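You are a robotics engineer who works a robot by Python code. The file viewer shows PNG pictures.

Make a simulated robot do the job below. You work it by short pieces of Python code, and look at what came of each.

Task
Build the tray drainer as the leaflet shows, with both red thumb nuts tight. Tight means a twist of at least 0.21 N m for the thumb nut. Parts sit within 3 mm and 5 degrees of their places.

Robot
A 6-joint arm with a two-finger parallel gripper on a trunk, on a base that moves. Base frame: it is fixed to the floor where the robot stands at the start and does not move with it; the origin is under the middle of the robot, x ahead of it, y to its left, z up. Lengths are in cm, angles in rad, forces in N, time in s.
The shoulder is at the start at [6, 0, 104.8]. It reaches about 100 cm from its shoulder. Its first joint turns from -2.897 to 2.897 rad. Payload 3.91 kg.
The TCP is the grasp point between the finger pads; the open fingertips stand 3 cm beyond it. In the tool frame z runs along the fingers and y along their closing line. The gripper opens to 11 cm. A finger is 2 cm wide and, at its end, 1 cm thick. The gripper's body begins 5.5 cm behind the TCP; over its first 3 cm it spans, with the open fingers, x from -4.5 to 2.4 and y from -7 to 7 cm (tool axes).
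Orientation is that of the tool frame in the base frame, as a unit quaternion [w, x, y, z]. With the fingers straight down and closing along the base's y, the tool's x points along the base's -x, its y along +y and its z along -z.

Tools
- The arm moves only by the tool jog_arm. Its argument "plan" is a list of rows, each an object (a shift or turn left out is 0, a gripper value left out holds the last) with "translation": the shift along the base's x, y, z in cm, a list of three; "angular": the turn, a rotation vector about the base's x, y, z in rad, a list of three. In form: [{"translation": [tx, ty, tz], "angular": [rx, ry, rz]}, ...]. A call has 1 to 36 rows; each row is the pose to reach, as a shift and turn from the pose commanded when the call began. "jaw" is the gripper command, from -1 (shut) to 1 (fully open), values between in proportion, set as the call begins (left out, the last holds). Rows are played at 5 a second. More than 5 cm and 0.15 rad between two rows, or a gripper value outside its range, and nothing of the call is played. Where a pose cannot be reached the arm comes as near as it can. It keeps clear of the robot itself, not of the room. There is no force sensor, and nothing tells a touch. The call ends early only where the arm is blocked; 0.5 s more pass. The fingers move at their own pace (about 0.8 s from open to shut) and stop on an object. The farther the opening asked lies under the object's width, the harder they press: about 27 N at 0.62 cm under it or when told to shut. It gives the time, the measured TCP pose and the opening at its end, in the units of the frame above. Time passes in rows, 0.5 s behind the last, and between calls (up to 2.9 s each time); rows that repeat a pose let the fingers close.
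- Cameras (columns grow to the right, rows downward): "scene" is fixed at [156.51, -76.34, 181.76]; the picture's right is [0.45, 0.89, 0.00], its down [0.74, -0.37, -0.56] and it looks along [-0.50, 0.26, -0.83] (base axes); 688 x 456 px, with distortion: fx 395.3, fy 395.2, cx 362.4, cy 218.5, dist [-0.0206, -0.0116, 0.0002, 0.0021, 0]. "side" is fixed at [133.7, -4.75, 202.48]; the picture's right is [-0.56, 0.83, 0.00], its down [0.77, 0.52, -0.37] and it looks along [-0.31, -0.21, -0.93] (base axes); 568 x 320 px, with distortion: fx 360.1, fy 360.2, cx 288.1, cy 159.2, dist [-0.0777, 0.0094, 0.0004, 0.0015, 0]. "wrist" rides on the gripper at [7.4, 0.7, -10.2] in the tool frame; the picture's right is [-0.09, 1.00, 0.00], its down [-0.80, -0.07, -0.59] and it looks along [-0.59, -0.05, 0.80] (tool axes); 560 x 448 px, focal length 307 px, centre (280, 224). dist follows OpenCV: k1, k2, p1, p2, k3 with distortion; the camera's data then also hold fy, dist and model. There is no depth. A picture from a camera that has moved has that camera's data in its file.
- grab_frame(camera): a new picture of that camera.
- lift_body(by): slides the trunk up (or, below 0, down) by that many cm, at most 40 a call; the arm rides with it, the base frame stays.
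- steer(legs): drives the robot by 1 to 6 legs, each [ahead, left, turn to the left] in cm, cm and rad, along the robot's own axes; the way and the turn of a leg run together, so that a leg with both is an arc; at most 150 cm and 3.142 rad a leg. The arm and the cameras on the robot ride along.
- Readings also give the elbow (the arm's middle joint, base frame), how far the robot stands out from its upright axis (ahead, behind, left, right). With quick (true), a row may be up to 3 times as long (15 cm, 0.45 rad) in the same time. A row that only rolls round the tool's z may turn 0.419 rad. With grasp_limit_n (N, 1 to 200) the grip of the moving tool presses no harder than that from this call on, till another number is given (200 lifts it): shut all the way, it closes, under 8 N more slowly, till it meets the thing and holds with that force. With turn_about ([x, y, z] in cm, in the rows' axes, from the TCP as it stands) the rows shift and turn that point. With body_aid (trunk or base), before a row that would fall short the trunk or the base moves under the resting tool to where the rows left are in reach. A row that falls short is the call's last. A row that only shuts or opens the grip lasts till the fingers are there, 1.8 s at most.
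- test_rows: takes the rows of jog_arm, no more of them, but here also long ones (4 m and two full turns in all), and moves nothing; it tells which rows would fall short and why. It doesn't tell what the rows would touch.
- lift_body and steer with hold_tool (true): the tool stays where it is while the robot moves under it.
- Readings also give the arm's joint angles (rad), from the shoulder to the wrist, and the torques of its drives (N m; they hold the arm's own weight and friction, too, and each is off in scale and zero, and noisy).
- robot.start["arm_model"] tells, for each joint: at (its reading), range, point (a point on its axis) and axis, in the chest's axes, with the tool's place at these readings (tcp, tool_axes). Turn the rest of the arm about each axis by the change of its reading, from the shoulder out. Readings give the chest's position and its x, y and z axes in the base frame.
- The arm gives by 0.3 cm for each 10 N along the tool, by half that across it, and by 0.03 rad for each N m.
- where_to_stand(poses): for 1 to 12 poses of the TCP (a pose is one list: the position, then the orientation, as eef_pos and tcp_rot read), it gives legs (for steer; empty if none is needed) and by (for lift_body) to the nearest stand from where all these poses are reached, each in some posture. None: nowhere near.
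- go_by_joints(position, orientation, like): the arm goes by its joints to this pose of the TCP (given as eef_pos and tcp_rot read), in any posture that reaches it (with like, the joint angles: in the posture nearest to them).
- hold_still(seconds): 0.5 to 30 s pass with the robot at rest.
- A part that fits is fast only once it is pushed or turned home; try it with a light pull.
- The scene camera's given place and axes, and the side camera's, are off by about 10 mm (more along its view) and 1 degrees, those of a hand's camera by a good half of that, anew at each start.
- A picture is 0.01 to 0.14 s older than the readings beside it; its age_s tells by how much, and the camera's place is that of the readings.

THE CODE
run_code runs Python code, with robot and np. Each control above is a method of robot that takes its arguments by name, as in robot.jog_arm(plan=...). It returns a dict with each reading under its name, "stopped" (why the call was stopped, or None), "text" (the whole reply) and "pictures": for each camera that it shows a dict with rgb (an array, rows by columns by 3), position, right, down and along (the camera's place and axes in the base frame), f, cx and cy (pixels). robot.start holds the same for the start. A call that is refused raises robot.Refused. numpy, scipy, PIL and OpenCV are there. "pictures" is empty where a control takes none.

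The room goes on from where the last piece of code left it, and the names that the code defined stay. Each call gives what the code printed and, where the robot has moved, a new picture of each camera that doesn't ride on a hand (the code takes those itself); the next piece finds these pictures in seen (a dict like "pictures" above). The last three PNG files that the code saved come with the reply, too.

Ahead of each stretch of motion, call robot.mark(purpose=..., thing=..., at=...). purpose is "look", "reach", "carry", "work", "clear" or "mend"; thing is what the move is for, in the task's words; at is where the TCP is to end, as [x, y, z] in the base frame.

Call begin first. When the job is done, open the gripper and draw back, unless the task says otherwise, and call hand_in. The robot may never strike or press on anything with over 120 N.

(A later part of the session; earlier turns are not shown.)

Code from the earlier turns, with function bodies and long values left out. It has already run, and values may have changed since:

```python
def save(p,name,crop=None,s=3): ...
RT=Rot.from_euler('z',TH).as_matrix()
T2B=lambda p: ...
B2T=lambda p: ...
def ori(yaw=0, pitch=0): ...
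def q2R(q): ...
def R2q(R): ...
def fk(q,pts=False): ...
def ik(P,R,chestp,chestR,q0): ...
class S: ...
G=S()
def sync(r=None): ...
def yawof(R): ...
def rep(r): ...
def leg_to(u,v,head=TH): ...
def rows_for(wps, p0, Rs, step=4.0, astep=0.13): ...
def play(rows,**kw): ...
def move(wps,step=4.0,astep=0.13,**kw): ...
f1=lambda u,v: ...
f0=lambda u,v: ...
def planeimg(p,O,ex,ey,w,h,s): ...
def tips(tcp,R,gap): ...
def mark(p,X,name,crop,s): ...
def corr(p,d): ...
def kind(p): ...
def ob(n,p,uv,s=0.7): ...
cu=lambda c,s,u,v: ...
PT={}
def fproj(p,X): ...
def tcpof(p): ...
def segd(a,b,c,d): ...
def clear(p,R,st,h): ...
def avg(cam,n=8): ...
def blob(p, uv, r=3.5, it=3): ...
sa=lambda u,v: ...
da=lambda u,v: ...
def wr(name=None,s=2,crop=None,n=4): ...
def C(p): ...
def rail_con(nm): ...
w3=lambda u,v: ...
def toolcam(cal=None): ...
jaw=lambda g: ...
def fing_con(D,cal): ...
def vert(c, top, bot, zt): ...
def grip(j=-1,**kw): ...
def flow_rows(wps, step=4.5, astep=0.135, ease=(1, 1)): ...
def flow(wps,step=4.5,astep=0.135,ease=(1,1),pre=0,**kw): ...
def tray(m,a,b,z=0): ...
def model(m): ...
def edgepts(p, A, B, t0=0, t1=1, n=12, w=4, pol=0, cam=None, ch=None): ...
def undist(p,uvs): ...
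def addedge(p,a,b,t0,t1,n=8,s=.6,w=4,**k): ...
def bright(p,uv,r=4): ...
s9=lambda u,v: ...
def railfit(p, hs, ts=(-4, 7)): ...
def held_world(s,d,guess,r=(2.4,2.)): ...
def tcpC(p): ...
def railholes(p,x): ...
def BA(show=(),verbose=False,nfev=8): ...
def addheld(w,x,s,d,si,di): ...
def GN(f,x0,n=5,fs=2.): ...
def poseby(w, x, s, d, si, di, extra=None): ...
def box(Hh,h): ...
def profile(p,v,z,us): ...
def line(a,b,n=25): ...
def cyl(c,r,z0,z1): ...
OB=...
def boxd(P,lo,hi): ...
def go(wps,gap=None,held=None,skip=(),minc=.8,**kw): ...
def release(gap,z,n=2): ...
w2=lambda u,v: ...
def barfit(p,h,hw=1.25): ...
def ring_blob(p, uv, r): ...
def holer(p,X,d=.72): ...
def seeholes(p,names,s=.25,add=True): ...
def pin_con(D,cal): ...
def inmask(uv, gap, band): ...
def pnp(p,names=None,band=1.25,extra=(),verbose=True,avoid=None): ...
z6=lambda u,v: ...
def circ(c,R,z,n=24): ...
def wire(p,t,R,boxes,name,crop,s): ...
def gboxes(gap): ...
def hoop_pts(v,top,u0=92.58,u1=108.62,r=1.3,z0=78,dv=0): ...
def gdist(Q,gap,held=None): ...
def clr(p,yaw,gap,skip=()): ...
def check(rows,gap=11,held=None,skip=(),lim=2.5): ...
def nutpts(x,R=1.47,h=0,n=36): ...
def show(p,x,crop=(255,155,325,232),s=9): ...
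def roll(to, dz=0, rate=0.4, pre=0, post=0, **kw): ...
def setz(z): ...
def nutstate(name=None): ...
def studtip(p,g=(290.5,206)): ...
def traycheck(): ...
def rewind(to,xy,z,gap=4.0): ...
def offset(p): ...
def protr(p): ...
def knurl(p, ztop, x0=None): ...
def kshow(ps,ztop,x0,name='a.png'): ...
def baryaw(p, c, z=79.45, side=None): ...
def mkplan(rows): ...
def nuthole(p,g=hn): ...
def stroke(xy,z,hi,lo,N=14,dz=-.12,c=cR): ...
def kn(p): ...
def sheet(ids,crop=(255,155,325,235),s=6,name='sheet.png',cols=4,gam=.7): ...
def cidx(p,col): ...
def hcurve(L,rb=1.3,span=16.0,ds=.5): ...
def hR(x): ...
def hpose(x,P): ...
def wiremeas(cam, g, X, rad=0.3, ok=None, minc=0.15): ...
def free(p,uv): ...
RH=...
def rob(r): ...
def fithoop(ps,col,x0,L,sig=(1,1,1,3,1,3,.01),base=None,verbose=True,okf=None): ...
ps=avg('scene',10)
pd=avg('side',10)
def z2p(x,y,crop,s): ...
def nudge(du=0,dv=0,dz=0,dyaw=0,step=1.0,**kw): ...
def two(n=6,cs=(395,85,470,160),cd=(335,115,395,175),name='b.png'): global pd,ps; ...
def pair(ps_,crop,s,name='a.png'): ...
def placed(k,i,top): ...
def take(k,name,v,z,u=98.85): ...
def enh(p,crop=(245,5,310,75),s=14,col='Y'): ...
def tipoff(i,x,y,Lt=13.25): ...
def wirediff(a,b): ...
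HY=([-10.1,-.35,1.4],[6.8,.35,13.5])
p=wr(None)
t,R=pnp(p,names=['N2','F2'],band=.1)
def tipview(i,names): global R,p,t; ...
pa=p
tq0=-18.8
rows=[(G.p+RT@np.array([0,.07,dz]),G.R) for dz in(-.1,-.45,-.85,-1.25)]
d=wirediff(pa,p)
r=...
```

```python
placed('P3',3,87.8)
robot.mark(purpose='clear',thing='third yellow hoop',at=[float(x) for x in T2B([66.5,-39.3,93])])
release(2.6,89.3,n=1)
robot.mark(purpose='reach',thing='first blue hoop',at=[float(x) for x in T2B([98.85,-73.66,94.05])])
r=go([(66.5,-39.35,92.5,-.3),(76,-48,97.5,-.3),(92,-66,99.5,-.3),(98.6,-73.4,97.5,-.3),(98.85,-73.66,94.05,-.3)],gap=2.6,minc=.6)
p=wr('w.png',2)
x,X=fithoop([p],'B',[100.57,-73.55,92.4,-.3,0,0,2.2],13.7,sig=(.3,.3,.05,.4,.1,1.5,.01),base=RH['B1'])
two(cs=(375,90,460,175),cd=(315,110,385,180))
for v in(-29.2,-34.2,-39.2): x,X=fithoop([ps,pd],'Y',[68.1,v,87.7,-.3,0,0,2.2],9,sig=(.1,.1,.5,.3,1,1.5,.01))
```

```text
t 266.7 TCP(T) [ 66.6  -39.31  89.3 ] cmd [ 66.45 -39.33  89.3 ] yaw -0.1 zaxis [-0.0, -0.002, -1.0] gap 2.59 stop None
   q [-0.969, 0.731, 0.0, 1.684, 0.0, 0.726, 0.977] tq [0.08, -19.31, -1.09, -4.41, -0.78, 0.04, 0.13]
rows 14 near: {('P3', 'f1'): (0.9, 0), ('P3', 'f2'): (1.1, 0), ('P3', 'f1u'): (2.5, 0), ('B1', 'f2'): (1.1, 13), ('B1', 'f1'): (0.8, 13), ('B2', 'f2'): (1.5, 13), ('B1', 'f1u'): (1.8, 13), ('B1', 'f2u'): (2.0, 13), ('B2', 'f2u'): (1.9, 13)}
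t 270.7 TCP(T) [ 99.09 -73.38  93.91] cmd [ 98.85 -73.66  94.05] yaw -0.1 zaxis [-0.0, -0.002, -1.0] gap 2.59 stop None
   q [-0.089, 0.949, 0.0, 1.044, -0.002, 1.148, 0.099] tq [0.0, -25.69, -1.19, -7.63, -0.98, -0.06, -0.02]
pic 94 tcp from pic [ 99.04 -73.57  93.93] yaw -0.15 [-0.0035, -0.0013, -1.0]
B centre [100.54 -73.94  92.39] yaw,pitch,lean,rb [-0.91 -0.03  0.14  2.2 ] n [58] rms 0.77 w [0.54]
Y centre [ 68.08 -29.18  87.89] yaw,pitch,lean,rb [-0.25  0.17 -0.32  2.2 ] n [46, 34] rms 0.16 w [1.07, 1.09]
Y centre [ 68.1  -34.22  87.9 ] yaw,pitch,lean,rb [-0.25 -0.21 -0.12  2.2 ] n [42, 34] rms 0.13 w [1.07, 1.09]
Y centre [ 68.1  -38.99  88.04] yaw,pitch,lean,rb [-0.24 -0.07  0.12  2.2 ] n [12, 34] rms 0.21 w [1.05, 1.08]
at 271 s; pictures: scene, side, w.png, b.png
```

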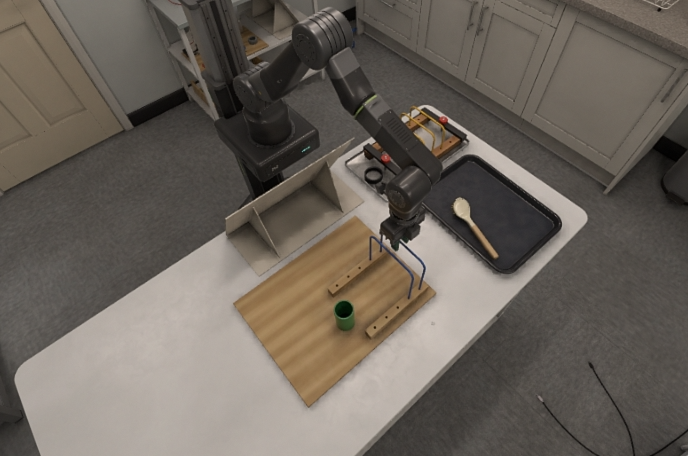

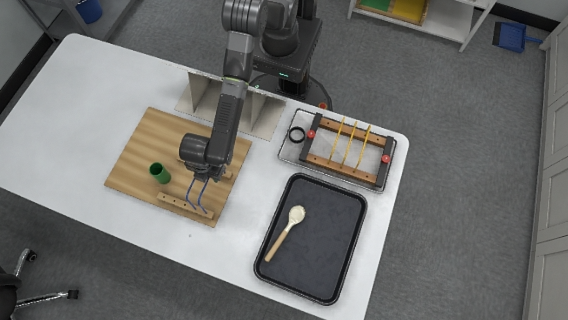

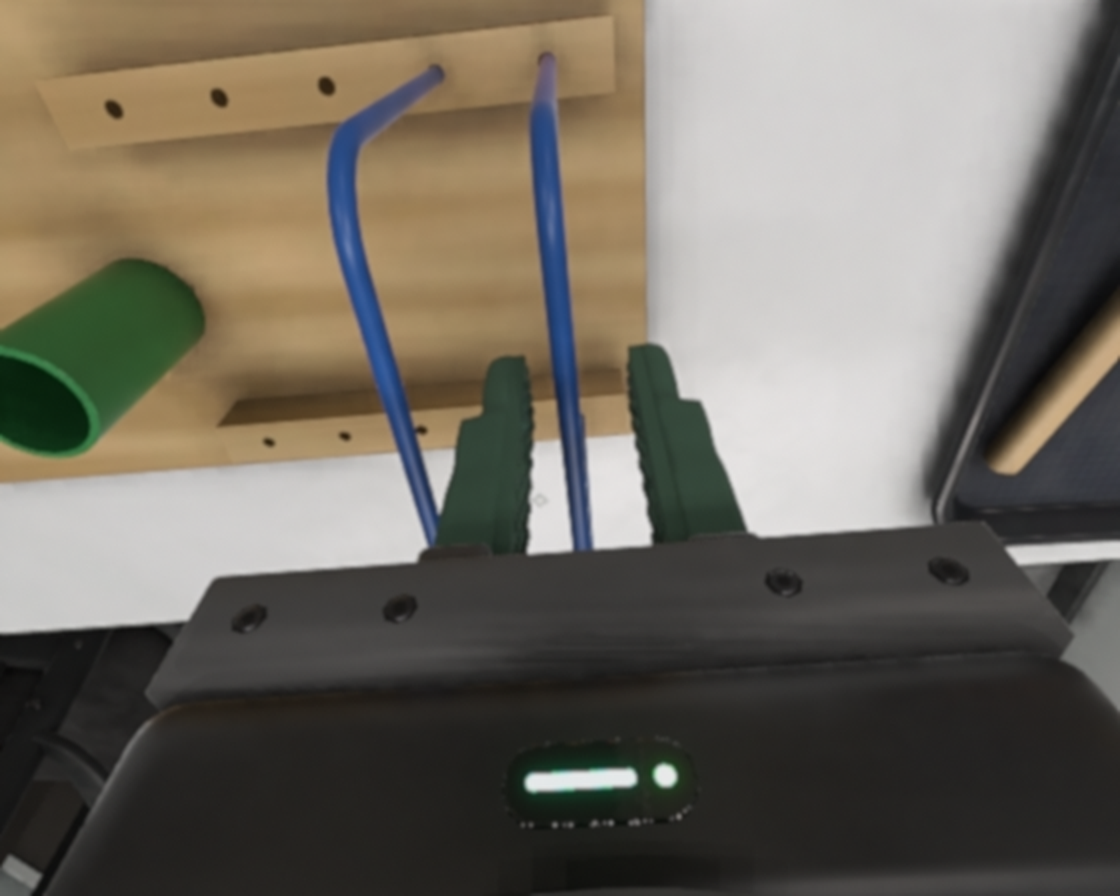

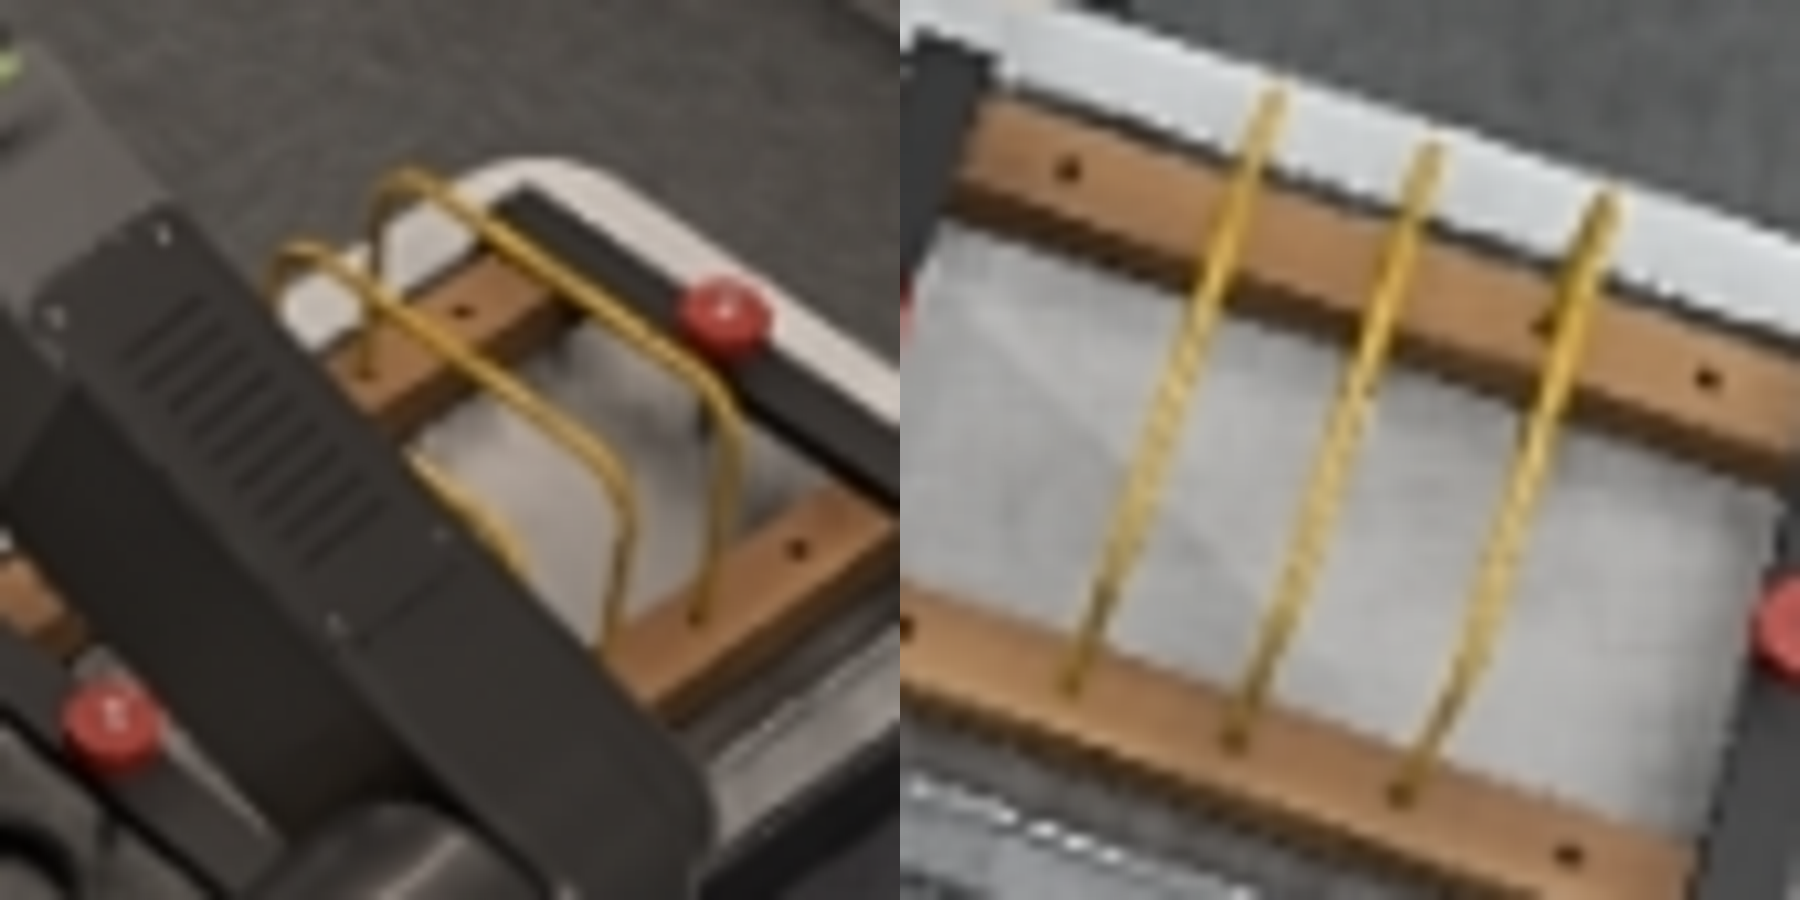

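```python
r=play([(G.p+RT@np.array([0,-.24,0]),G.R)]*2,jaw=-1,grasp_limit_n=26)
print(r['finger_gap'])
if r['finger_gap']>.6: r=grip(grasp_limit_n=26)
assert .35<r['finger_gap']<.7
del OB['B1'];pg=wr(None);print(PT['N6'],PT['F6'])
HB=([-9.9,-.35,1.3],[6.9,.35,18.3])
robot.mark(purpose='carry',thing='first blue hoop',at=[float(x) for x in T2B([66.55,-24.3,97.1])])
r=go([(98.85,-73.9,98.5,-.3),(96,-69.5,102.5,-.3),(86,-56,107.5,-.3),(76,-41,109,-.3),(68,-26.8,108.6,-.3),(66.6,-24.35,103,-.3),(66.55,-24.3,97.1,-.3)],held=HB,skip=('rack',),minc=1.0)
tipview(6,['N2','F2']);save(p,'w.png',None,2)
two(cs=(385,75,475,165),cd=(335,110,405,180))
```

```text
t 271.5 TCP(T) [ 99.19 -73.69  94.  ] cmd [ 98.85 -73.9   94.05] yaw -0.1 zaxis [-0.0, -0.002, -1.0] gap 0.49 stop None
   q [-0.086, 0.949, 0.0, 1.042, -0.002, 1.15, 0.096] tq [0.29, -25.7, -0.87, -7.41, -0.97, 0.02, 0.09]
0.49
pic 95 tcp from pic [ 99.   -73.65  93.95] yaw -0.23 [-0.0033, -0.0012, -1.0]
[ 60.12 -24.17  78.25] [ 76.15 -24.24  78.26]
rows 18 near: {('B2', 'f2'): (2.3, 0), ('P5', 'held'): (2.4, 14)}
t 276.2 TCP(T) [ 66.76 -24.36  97.11] cmd [ 66.55 -24.3   97.1 ] yaw -0.1 zaxis [-0.0, -0.002, -1.0] gap 0.47 stop None
   q [-1.11, 0.796, 0.0, 1.241, 0.002, 1.105, 1.119] tq [0.29, -23.05, -1.18, -7.39, -0.98, -0.03, 0.08]
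pic 96 tcp from pic [ 66.5  -24.26  97.16] yaw -0.22 [-0.0044, -0.0017, -1.0]
pnp {'N2': 0.1, 'F2': 0.4} corr [ 0.03  0.06 -0.03] [-0.13  0.01 -0.03]
  tcp [ 66.56 -24.24  97.24] cmd [ 66.55 -24.3   97.1 ] yaw -0.19 [-0.0022, -0.0021, -1.0]
hole at [473.48 299.8 ]
at 276 s; pictures: scene, side, a.png, w.png, b.png
```

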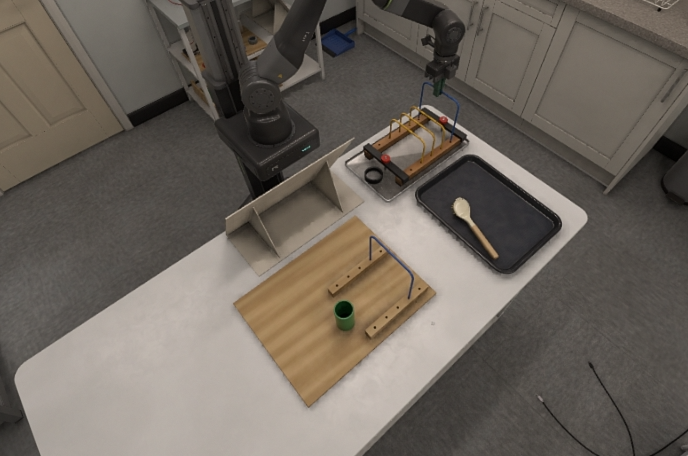

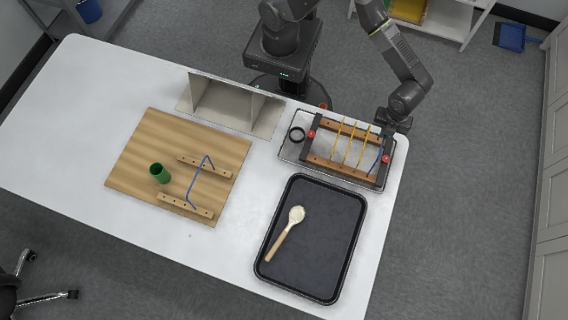

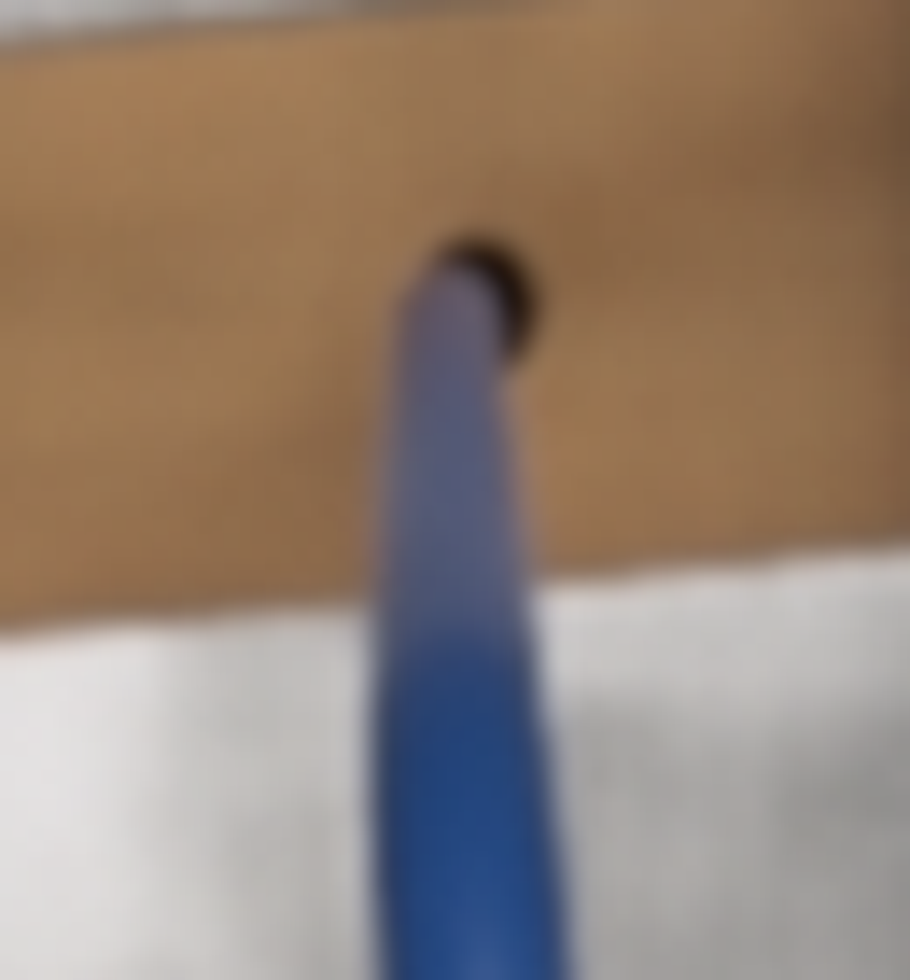

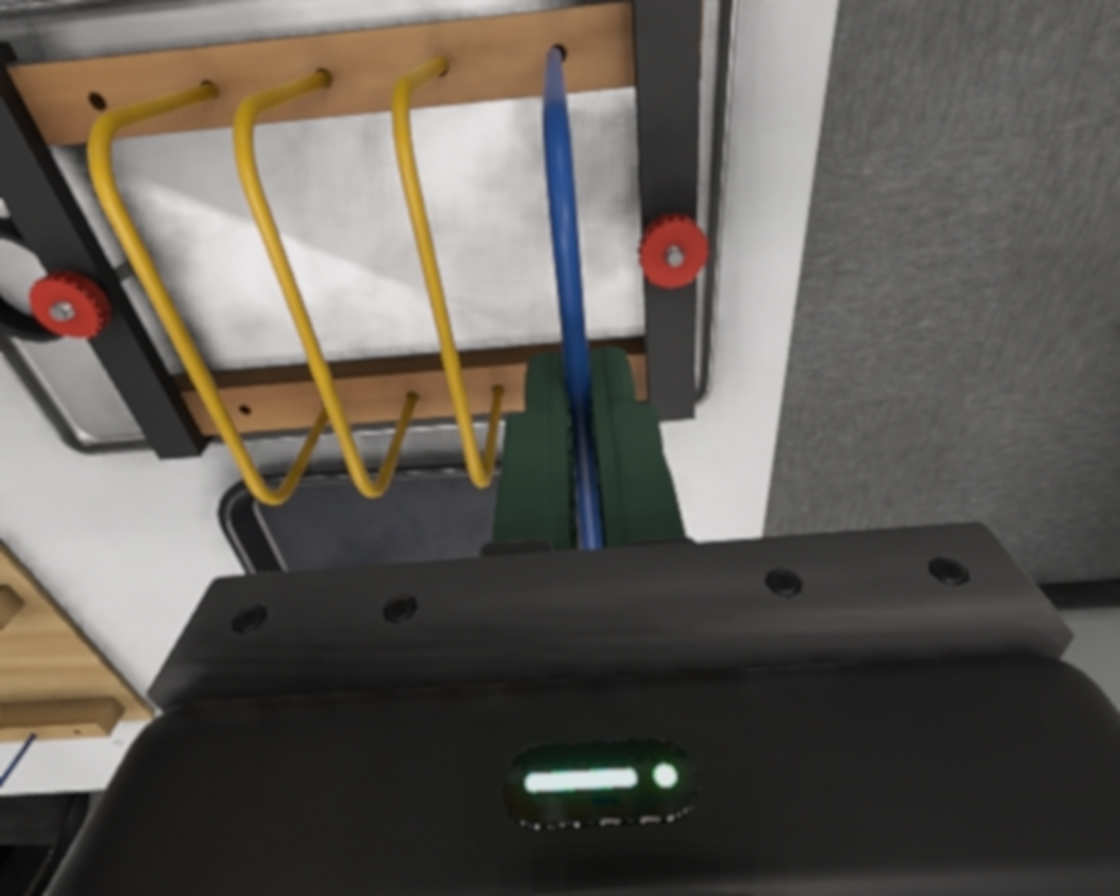

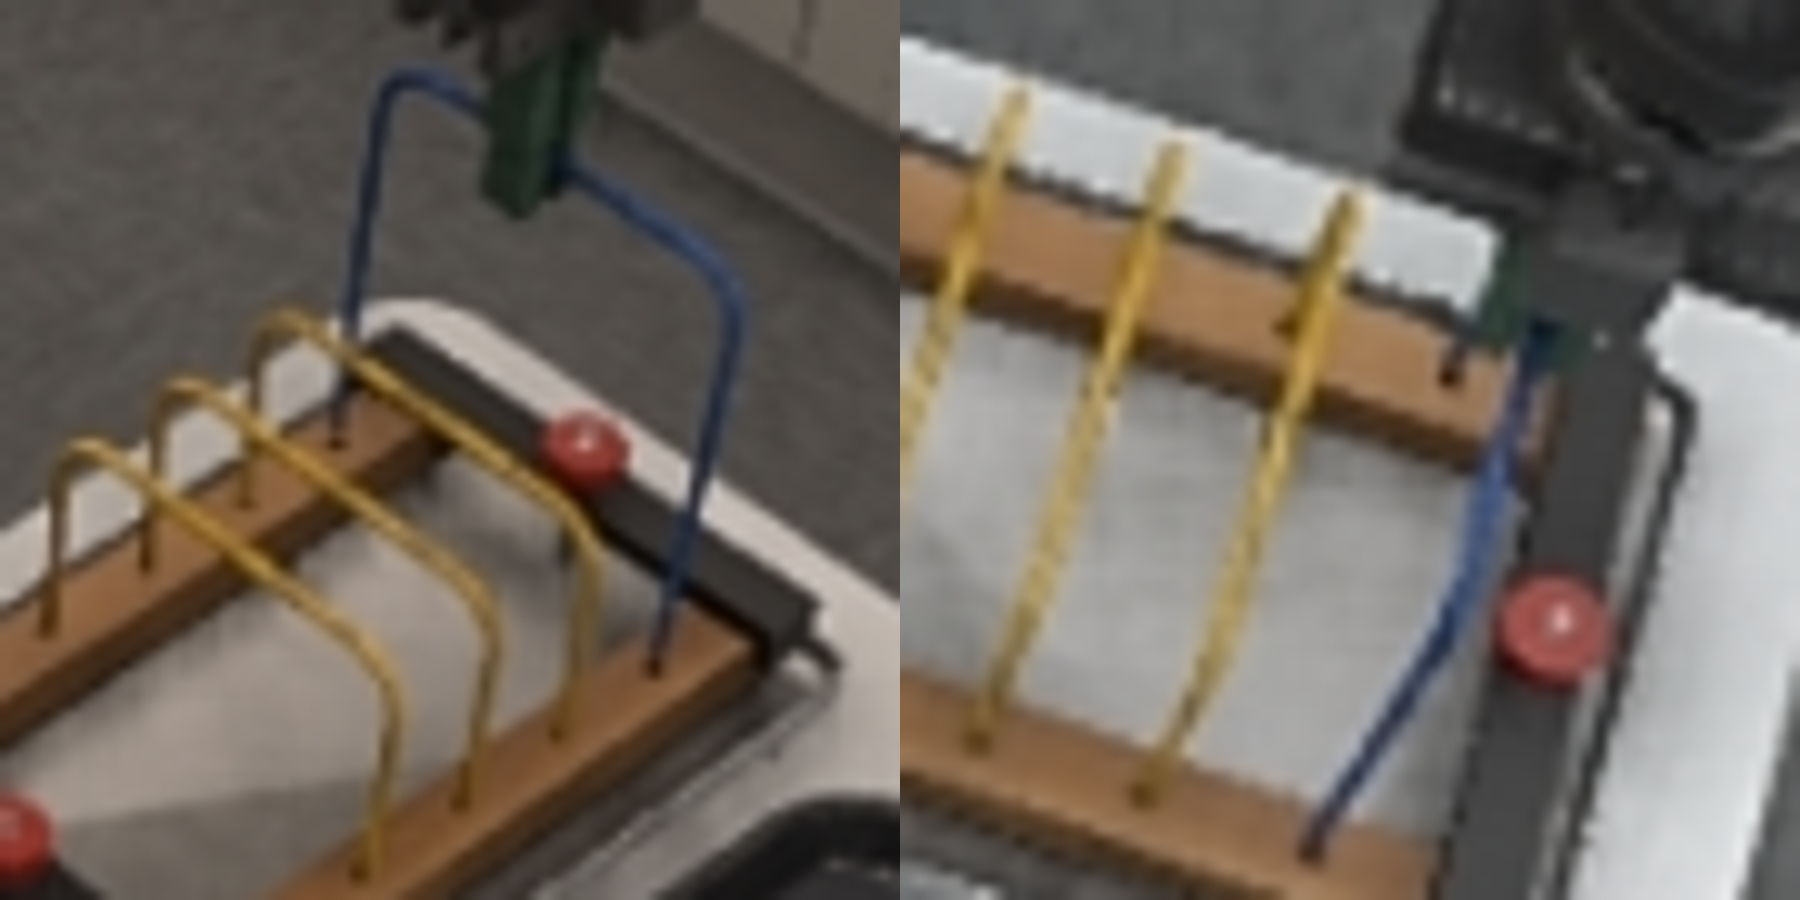

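```python
nudge(0,.1,-.4)
tipview(6,['N2','F2'])
```

```text
t 276.7 TCP(T) [ 66.84 -24.16  96.7 ] cmd [ 66.55 -24.2   96.7 ] yaw -0.1 zaxis [-0.0, -0.002, -1.0] gap 0.47 stop None
   q [-1.11, 0.805, 0.0, 1.239, 0.002, 1.1, 1.119] tq [0.45, -23.6, -0.83, -7.27, -0.97, -0.04, 0.04]
pic 97 tcp from pic [ 66.82 -24.1   96.68] yaw -0.18 [-0.0031, -0.0023, -1.0]
pnp {'N2': 0.2, 'F2': 0.3} corr [ 0.   -0.01 -0.22] [ 0.01 -0.08  0.03]
  tcp [ 66.67 -24.1   96.84] cmd [ 66.55 -24.2   96.7 ] yaw -0.25 [-0.0034, -0.0031, -1.0]
hole at [450.38 288.85]
at 277 s; pictures: scene, side, a.png
```

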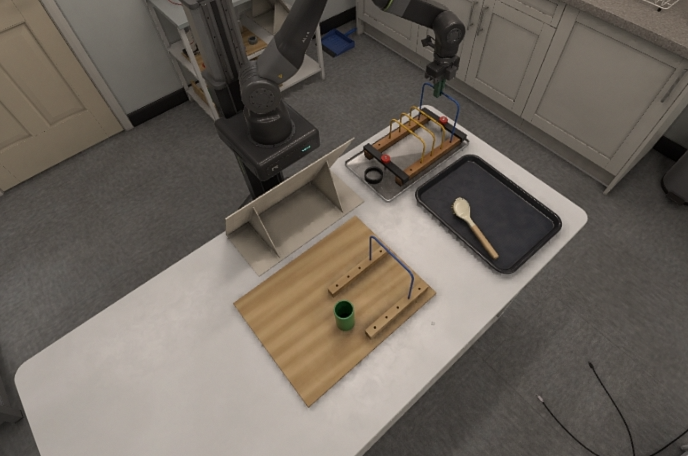

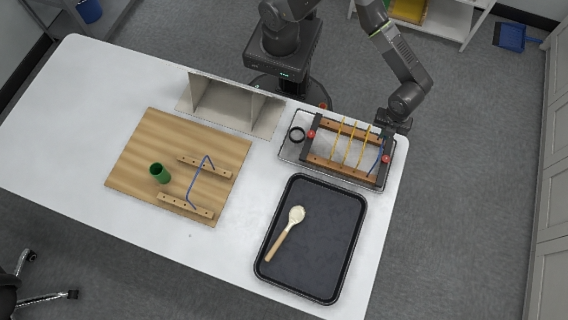

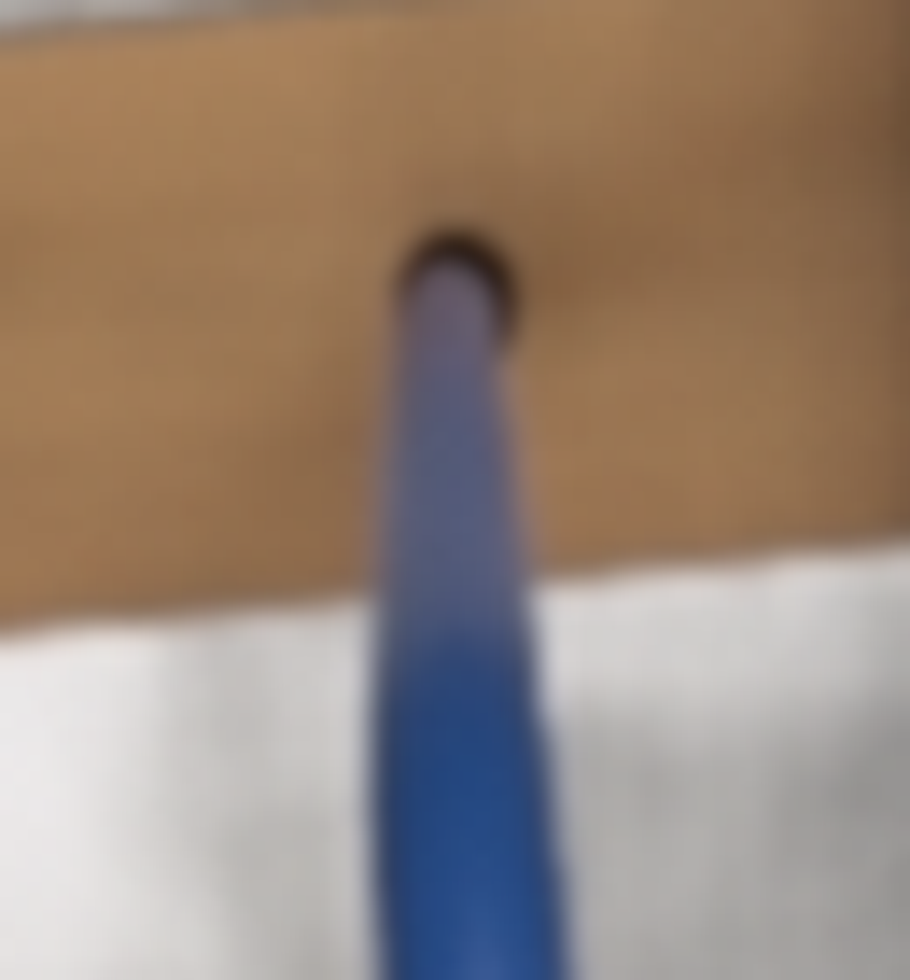

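```python
pa=p;tq0=-23.3
r=nudge(0,.01,-1.25,step=.45)
tipview(6,['N2','F2']);d=wirediff(pa,p);print('diff',d,'load',r['joint torques'][1]-tq0)
if d<2.5 and r['joint torques'][1]-tq0<1.7:
    robot.mark(purpose='work',thing='first blue hoop',at=[float(x) for x in T2B([66.55,-24.2,93.75])])
    r=nudge(0,0,-1.7,step=.6)
    tipview(6,['N2','F2']);print('diff',wirediff(pa,p),'load',r['joint torques'][1]-tq0)
two(cs=(385,75,475,165),cd=(335,110,405,180))
```

```text
t 277.7 TCP(T) [ 66.85 -24.12  95.55] cmd [ 66.55 -24.19  95.45] yaw -0.1 zaxis [-0.002, -0.002, -1.0] gap 0.47 stop None
   q [-1.11, 0.824, 0.0, 1.244, 0.002, 1.073, 1.119] tq [0.09, -22.26, -0.86, -7.4, -1.04, -0.09, 0.07]
pic 98 tcp from pic [ 66.63 -24.06  95.5 ] yaw -0.13 [-0.0049, -0.0014, -1.0]
pnp {'N2': 0.2, 'F2': 0.4} corr [ 0.03  0.01 -0.06] [-0.05 -0.03  0.03]
  tcp [ 66.61 -24.03  95.56] cmd [ 66.55 -24.19  95.45] yaw -0.17 [-0.004, -0.0016, -1.0]
hole at [436.25 323.74]
diff 0.6792004704475403 load 1.0399999999999991
t 278.7 TCP(T) [ 66.75 -24.3   94.11] cmd [ 66.55 -24.19  93.75] yaw -0.1 zaxis [0.0, 0.0, -1.0] gap 0.47 stop None
   q [-1.11, 0.84, 0.0, 1.258, 0.002, 1.04, 1.119] tq [-1.29, -17.7, -1.15, -4.94, -0.12, 0.17, 0.06]
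pic 99 tcp from pic [ 66.6  -24.08  94.2 ] yaw -0.14 [-0.0028, -0.0002, -1.0]
pnp {'N2': 0.1, 'F2': 0.2} corr [ 0.01  0.   -0.07] [-0.03 -0.05  0.03]
  tcp [ 66.57 -24.08  94.26] cmd [ 66.55 -24.19  93.75] yaw -0.19 [-0.0023, -0.0006, -1.0]
hole at [441.17 346.94]
diff 0.8346740007400513 load 5.600000000000001
at 279 s; pictures: scene, side, a.png, b.png
```

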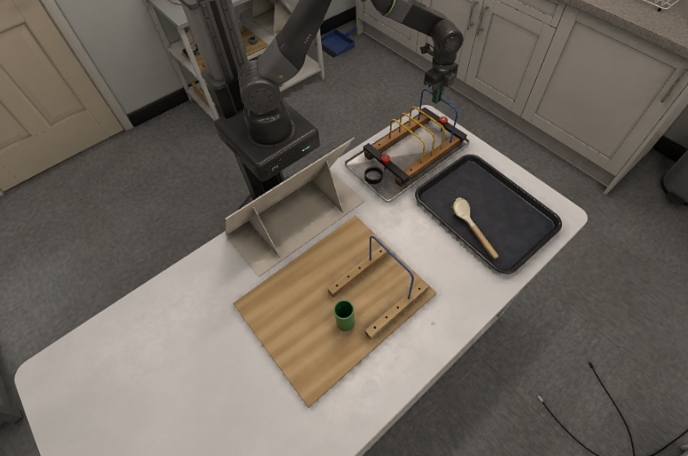

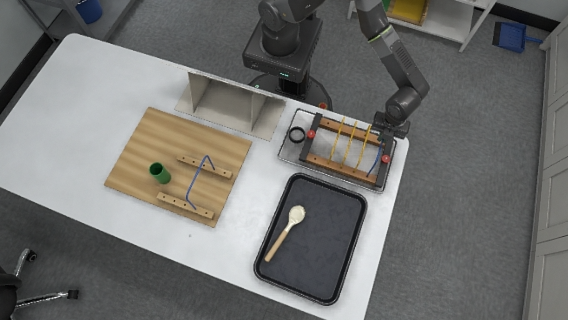

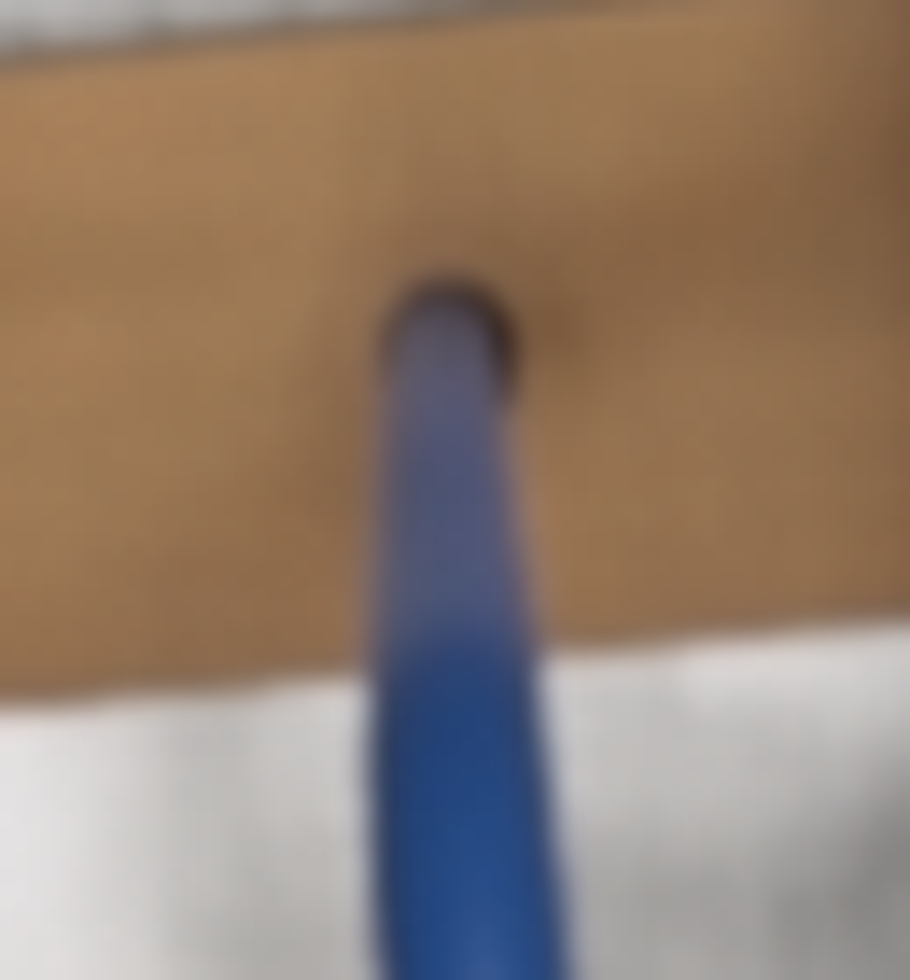

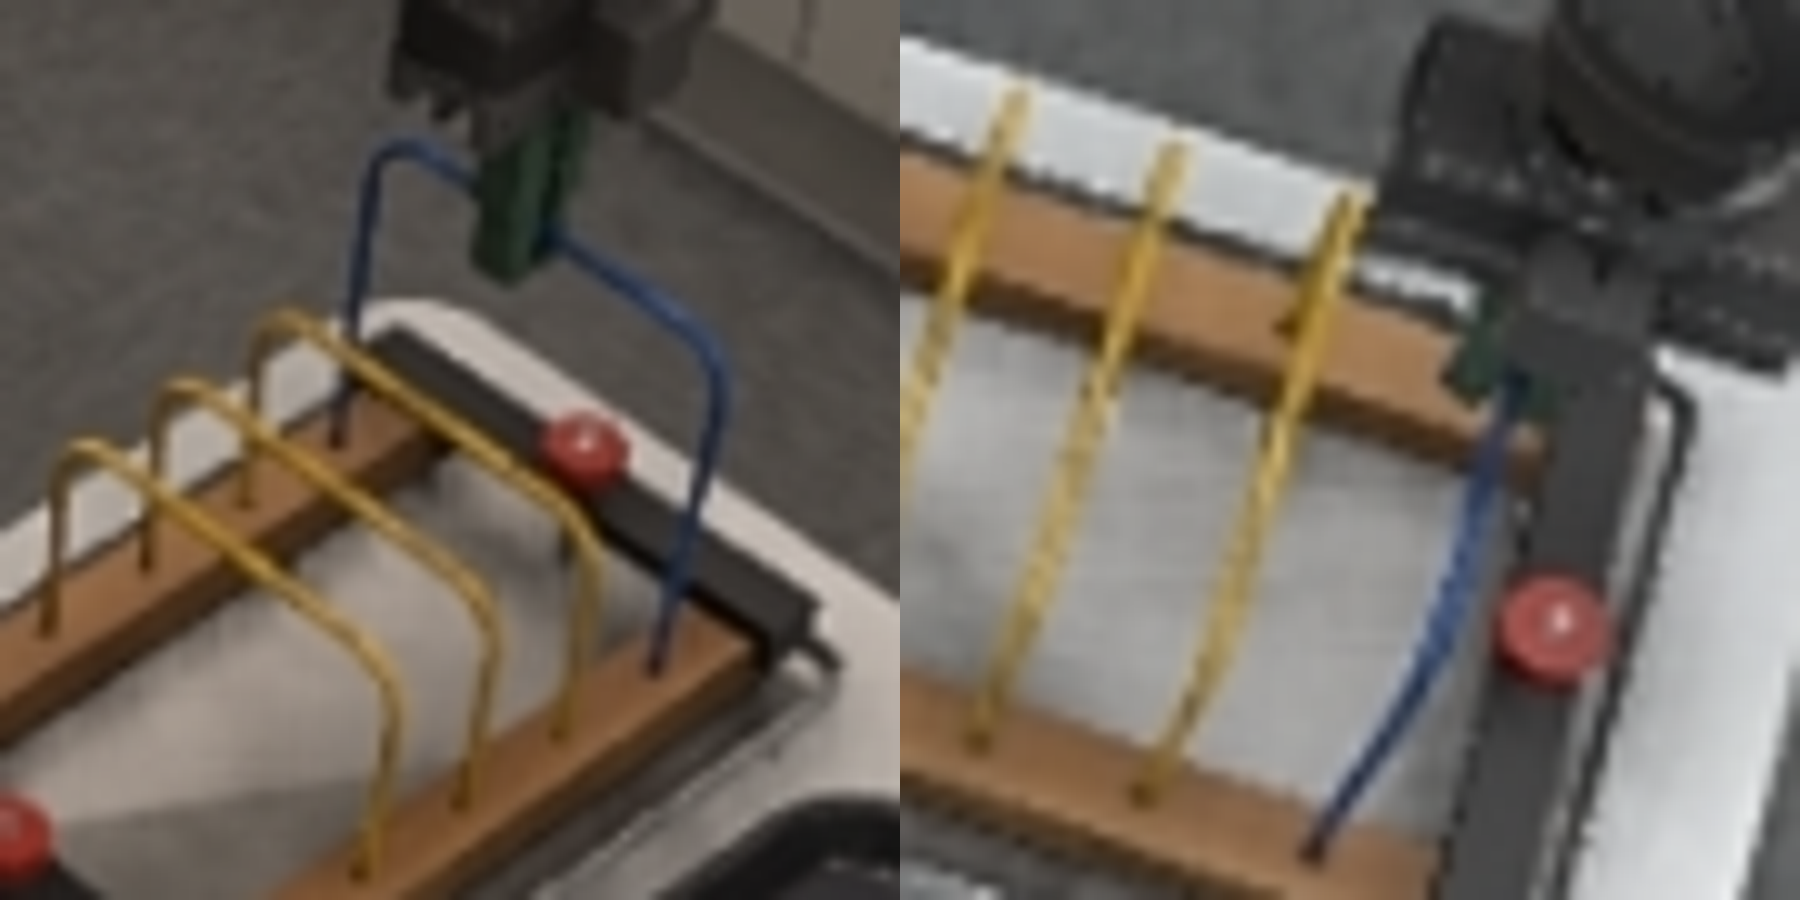

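```python
x,X=fithoop([G.pics[71],G.pics[94]],'B',[100.57,-77.85,92.4,-.3,0,0,2.2],13.7,sig=(.3,.3,.3,.4,.1,1.5,.01),base=RH['B2'])
vb=float(np.clip(x[1],-78.15,-77.8))-.13
placed('P6',6,92.8)
robot.mark(purpose='clear',thing='first blue hoop',at=[float(x) for x in T2B([66.6,-24.3,98])])
release(2.6,94.2,n=1)
robot.mark(purpose='reach',thing='second blue hoop',at=[float(x) for x in T2B([98.85,vb,94.05])])
r=go([(66.55,-24.25,97.6,-.3),(74,-36,100.5,-.3),(91,-66,100.5,-.3),(98.6,vb+.25,97.6,-.3),(98.85,vb,94.05,-.3)],gap=2.6,minc=.6)
p=wr('w.png',2)
x,X=fithoop([p],'B',[100.57,vb+.13,92.4,-.3,0,0,2.2],13.7,sig=(.3,.3,.05,.4,.1,1.5,.01),base=RH['B2'])
two(cs=(385,75,475,165),cd=(335,110,405,180))
```

```text
B centre [100.52 -77.99  92.92] yaw,pitch,lean,rb [-0.31 -0.05  0.23  2.2 ] n [35, 39] rms 0.19 w [0.62, 0.6]
t 279.4 TCP(T) [ 66.71 -24.25  94.11] cmd [ 66.55 -24.19  94.2 ] yaw -0.1 zaxis [-0.0, -0.002, -1.0] gap 2.59 stop None
   q [-1.112, 0.84, 0.0, 1.258, 0.002, 1.044, 1.119] tq [0.69, -23.45, -0.88, -6.36, -0.81, -0.05, 0.0]
rows 17 near: {('P6', 'f1'): (1.0, 0), ('P6', 'f2'): (1.0, 0), ('P6', 'f1u'): (2.5, 0), ('P6', 'f2u'): (2.5, 0), ('B2', 'f2'): (1.3, 16), ('B2', 'f1'): (0.7, 16), ('B2', 'f1u'): (1.7, 16), ('B2', 'f2u'): (2.1, 16)}
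t 283.6 TCP(T) [ 99.1  -78.22  93.98] cmd [ 98.85 -78.12  94.05] yaw -0.1 zaxis [0.0, 0.0, -1.0] gap 2.59 stop None
   q [-0.014, 0.955, 0.0, 1.031, 0.0, 1.155, 0.023] tq [0.07, -25.9, -1.35, -7.04, -0.98, -0.03, 0.08]
pic 100 tcp from pic [ 99.05 -78.32  93.89] yaw -0.18 [-0.0041, -0.0001, -1.0]
B centre [100.57 -77.99  92.4 ] yaw,pitch,lean,rb [-0.05  0.    0.4   2.2 ] n [57] rms 0.28 w [0.54]
at 284 s; pictures: scene, side, w.png, b.png
```

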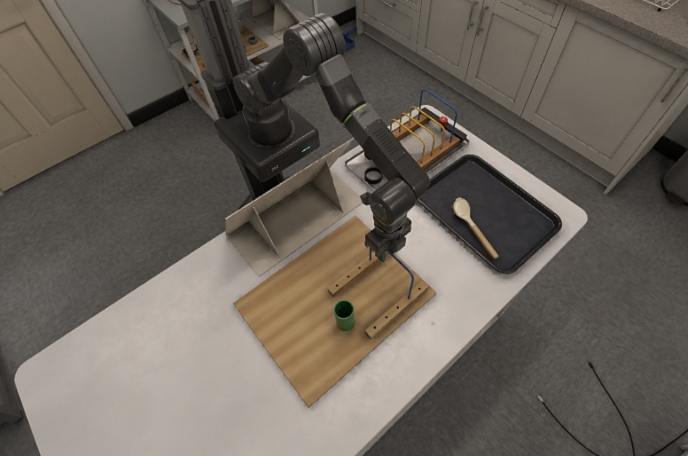

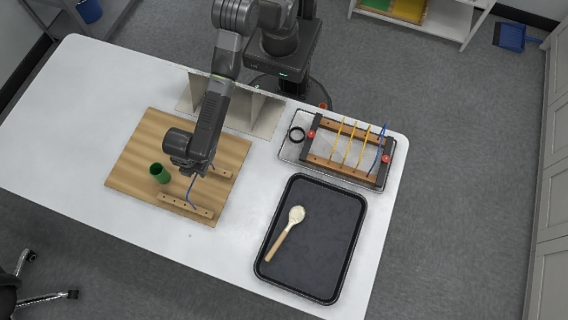

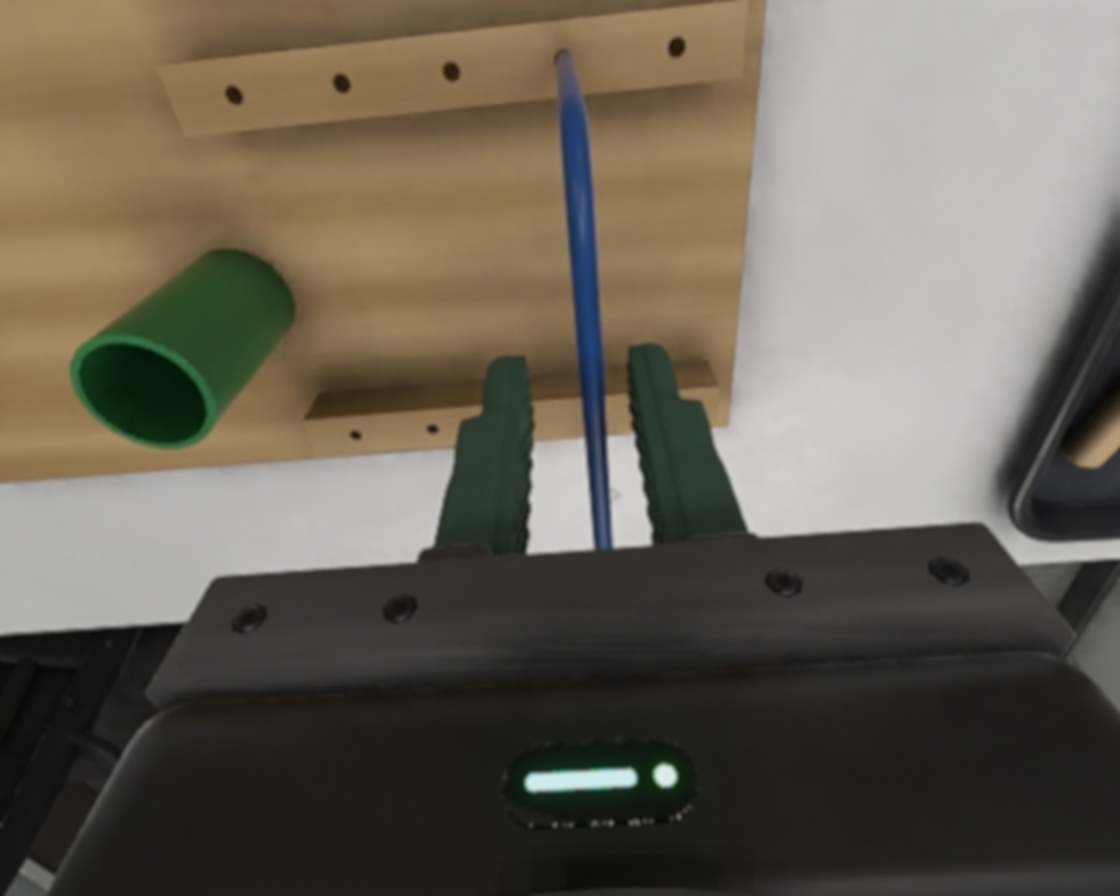

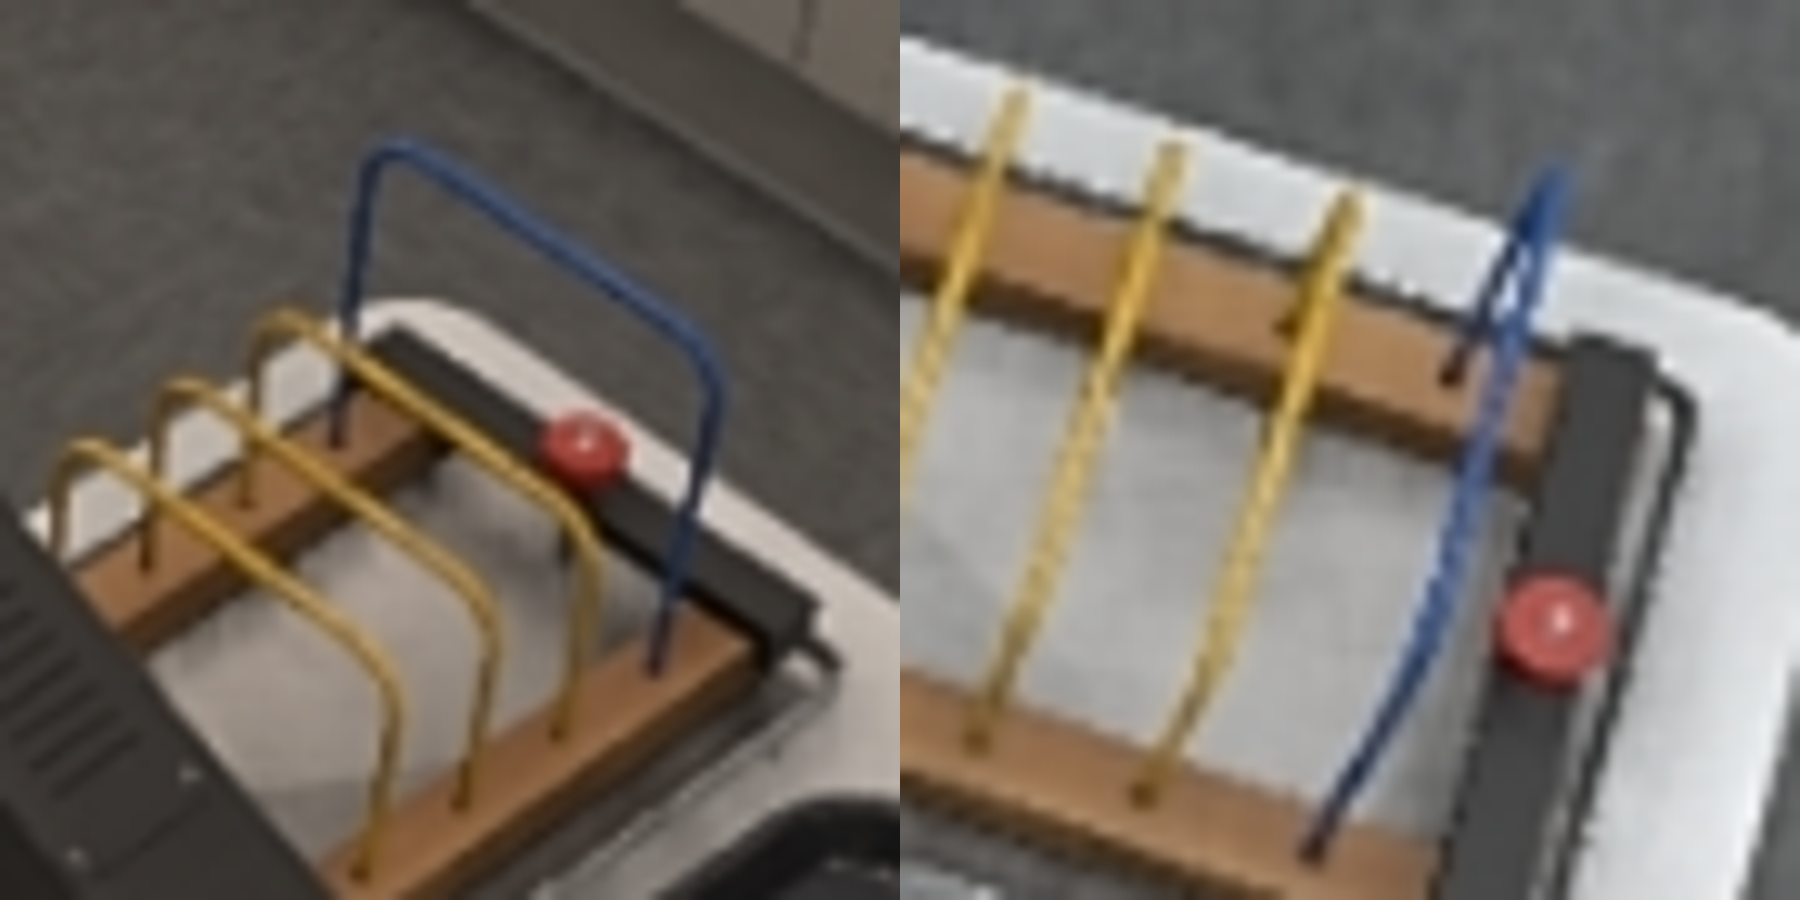

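```python
r=play([(G.p+RT@np.array([0,.2,0]),G.R)]*2,jaw=-1,grasp_limit_n=26)
if r['finger_gap']>.6: r=grip(grasp_limit_n=26)
assert .35<r['finger_gap']<.7
del OB['B2'];pg=wr(None);print(PT['N2'],PT['F2'])
robot.mark(purpose='carry',thing='second blue hoop',at=[float(x) for x in T2B([66.45,-44.3,96.95])])
r=go([(98.85,-77.92,98.5,-.3),(95,-73,102,-.3),(85,-61.5,103.3,-.3),(73,-50,103.2,-.3),(66.9,-44.7,101.5,-.3),(66.45,-44.3,96.95,-.3)],held=HB,skip=('rack',),minc=1.0)
def tipv(i):
    global p
    p=wr(None);save(p,'a.png',(245,5,310,75),14)
tipv(2);save(p,'w.png',None,2)
two(cs=(360,95,450,185),cd=(300,100,375,175))
```

```text
t 284.3 TCP(T) [ 99.12 -78.06  93.9 ] cmd [ 98.85 -77.92  94.05] yaw -0.1 zaxis [-0.002, 0.0, -1.0] gap 0.49 stop None
   q [-0.017, 0.955, 0.0, 1.035, 0.0, 1.155, 0.026] tq [0.52, -25.6, -1.11, -7.4, -0.99, 0.05, 0.13]
pic 101 tcp from pic [ 99.03 -77.96  94.02] yaw -0.13 [-0.0058, -0.0009, -1.0]
[ 59.97 -44.17  78.25] [ 76.   -44.24  78.26]
rows 14 near: {}
t 288.3 TCP(T) [ 66.8  -44.05  96.87] cmd [ 66.45 -44.3   96.95] yaw -0.1 zaxis [-0.002, -0.002, -1.0] gap 0.49 stop None
   q [-0.895, 0.532, 0.0, 1.738, 0.003, 0.873, 0.902] tq [0.5, -16.57, -0.82, -6.25, -0.85, 0.05, 0.04]
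pic 102 tcp from pic [ 66.65 -44.04  96.83] yaw -0.09 [-0.0048, -0.0012, -1.0]
at 288 s; pictures: scene, side, a.png, w.png, b.png
```

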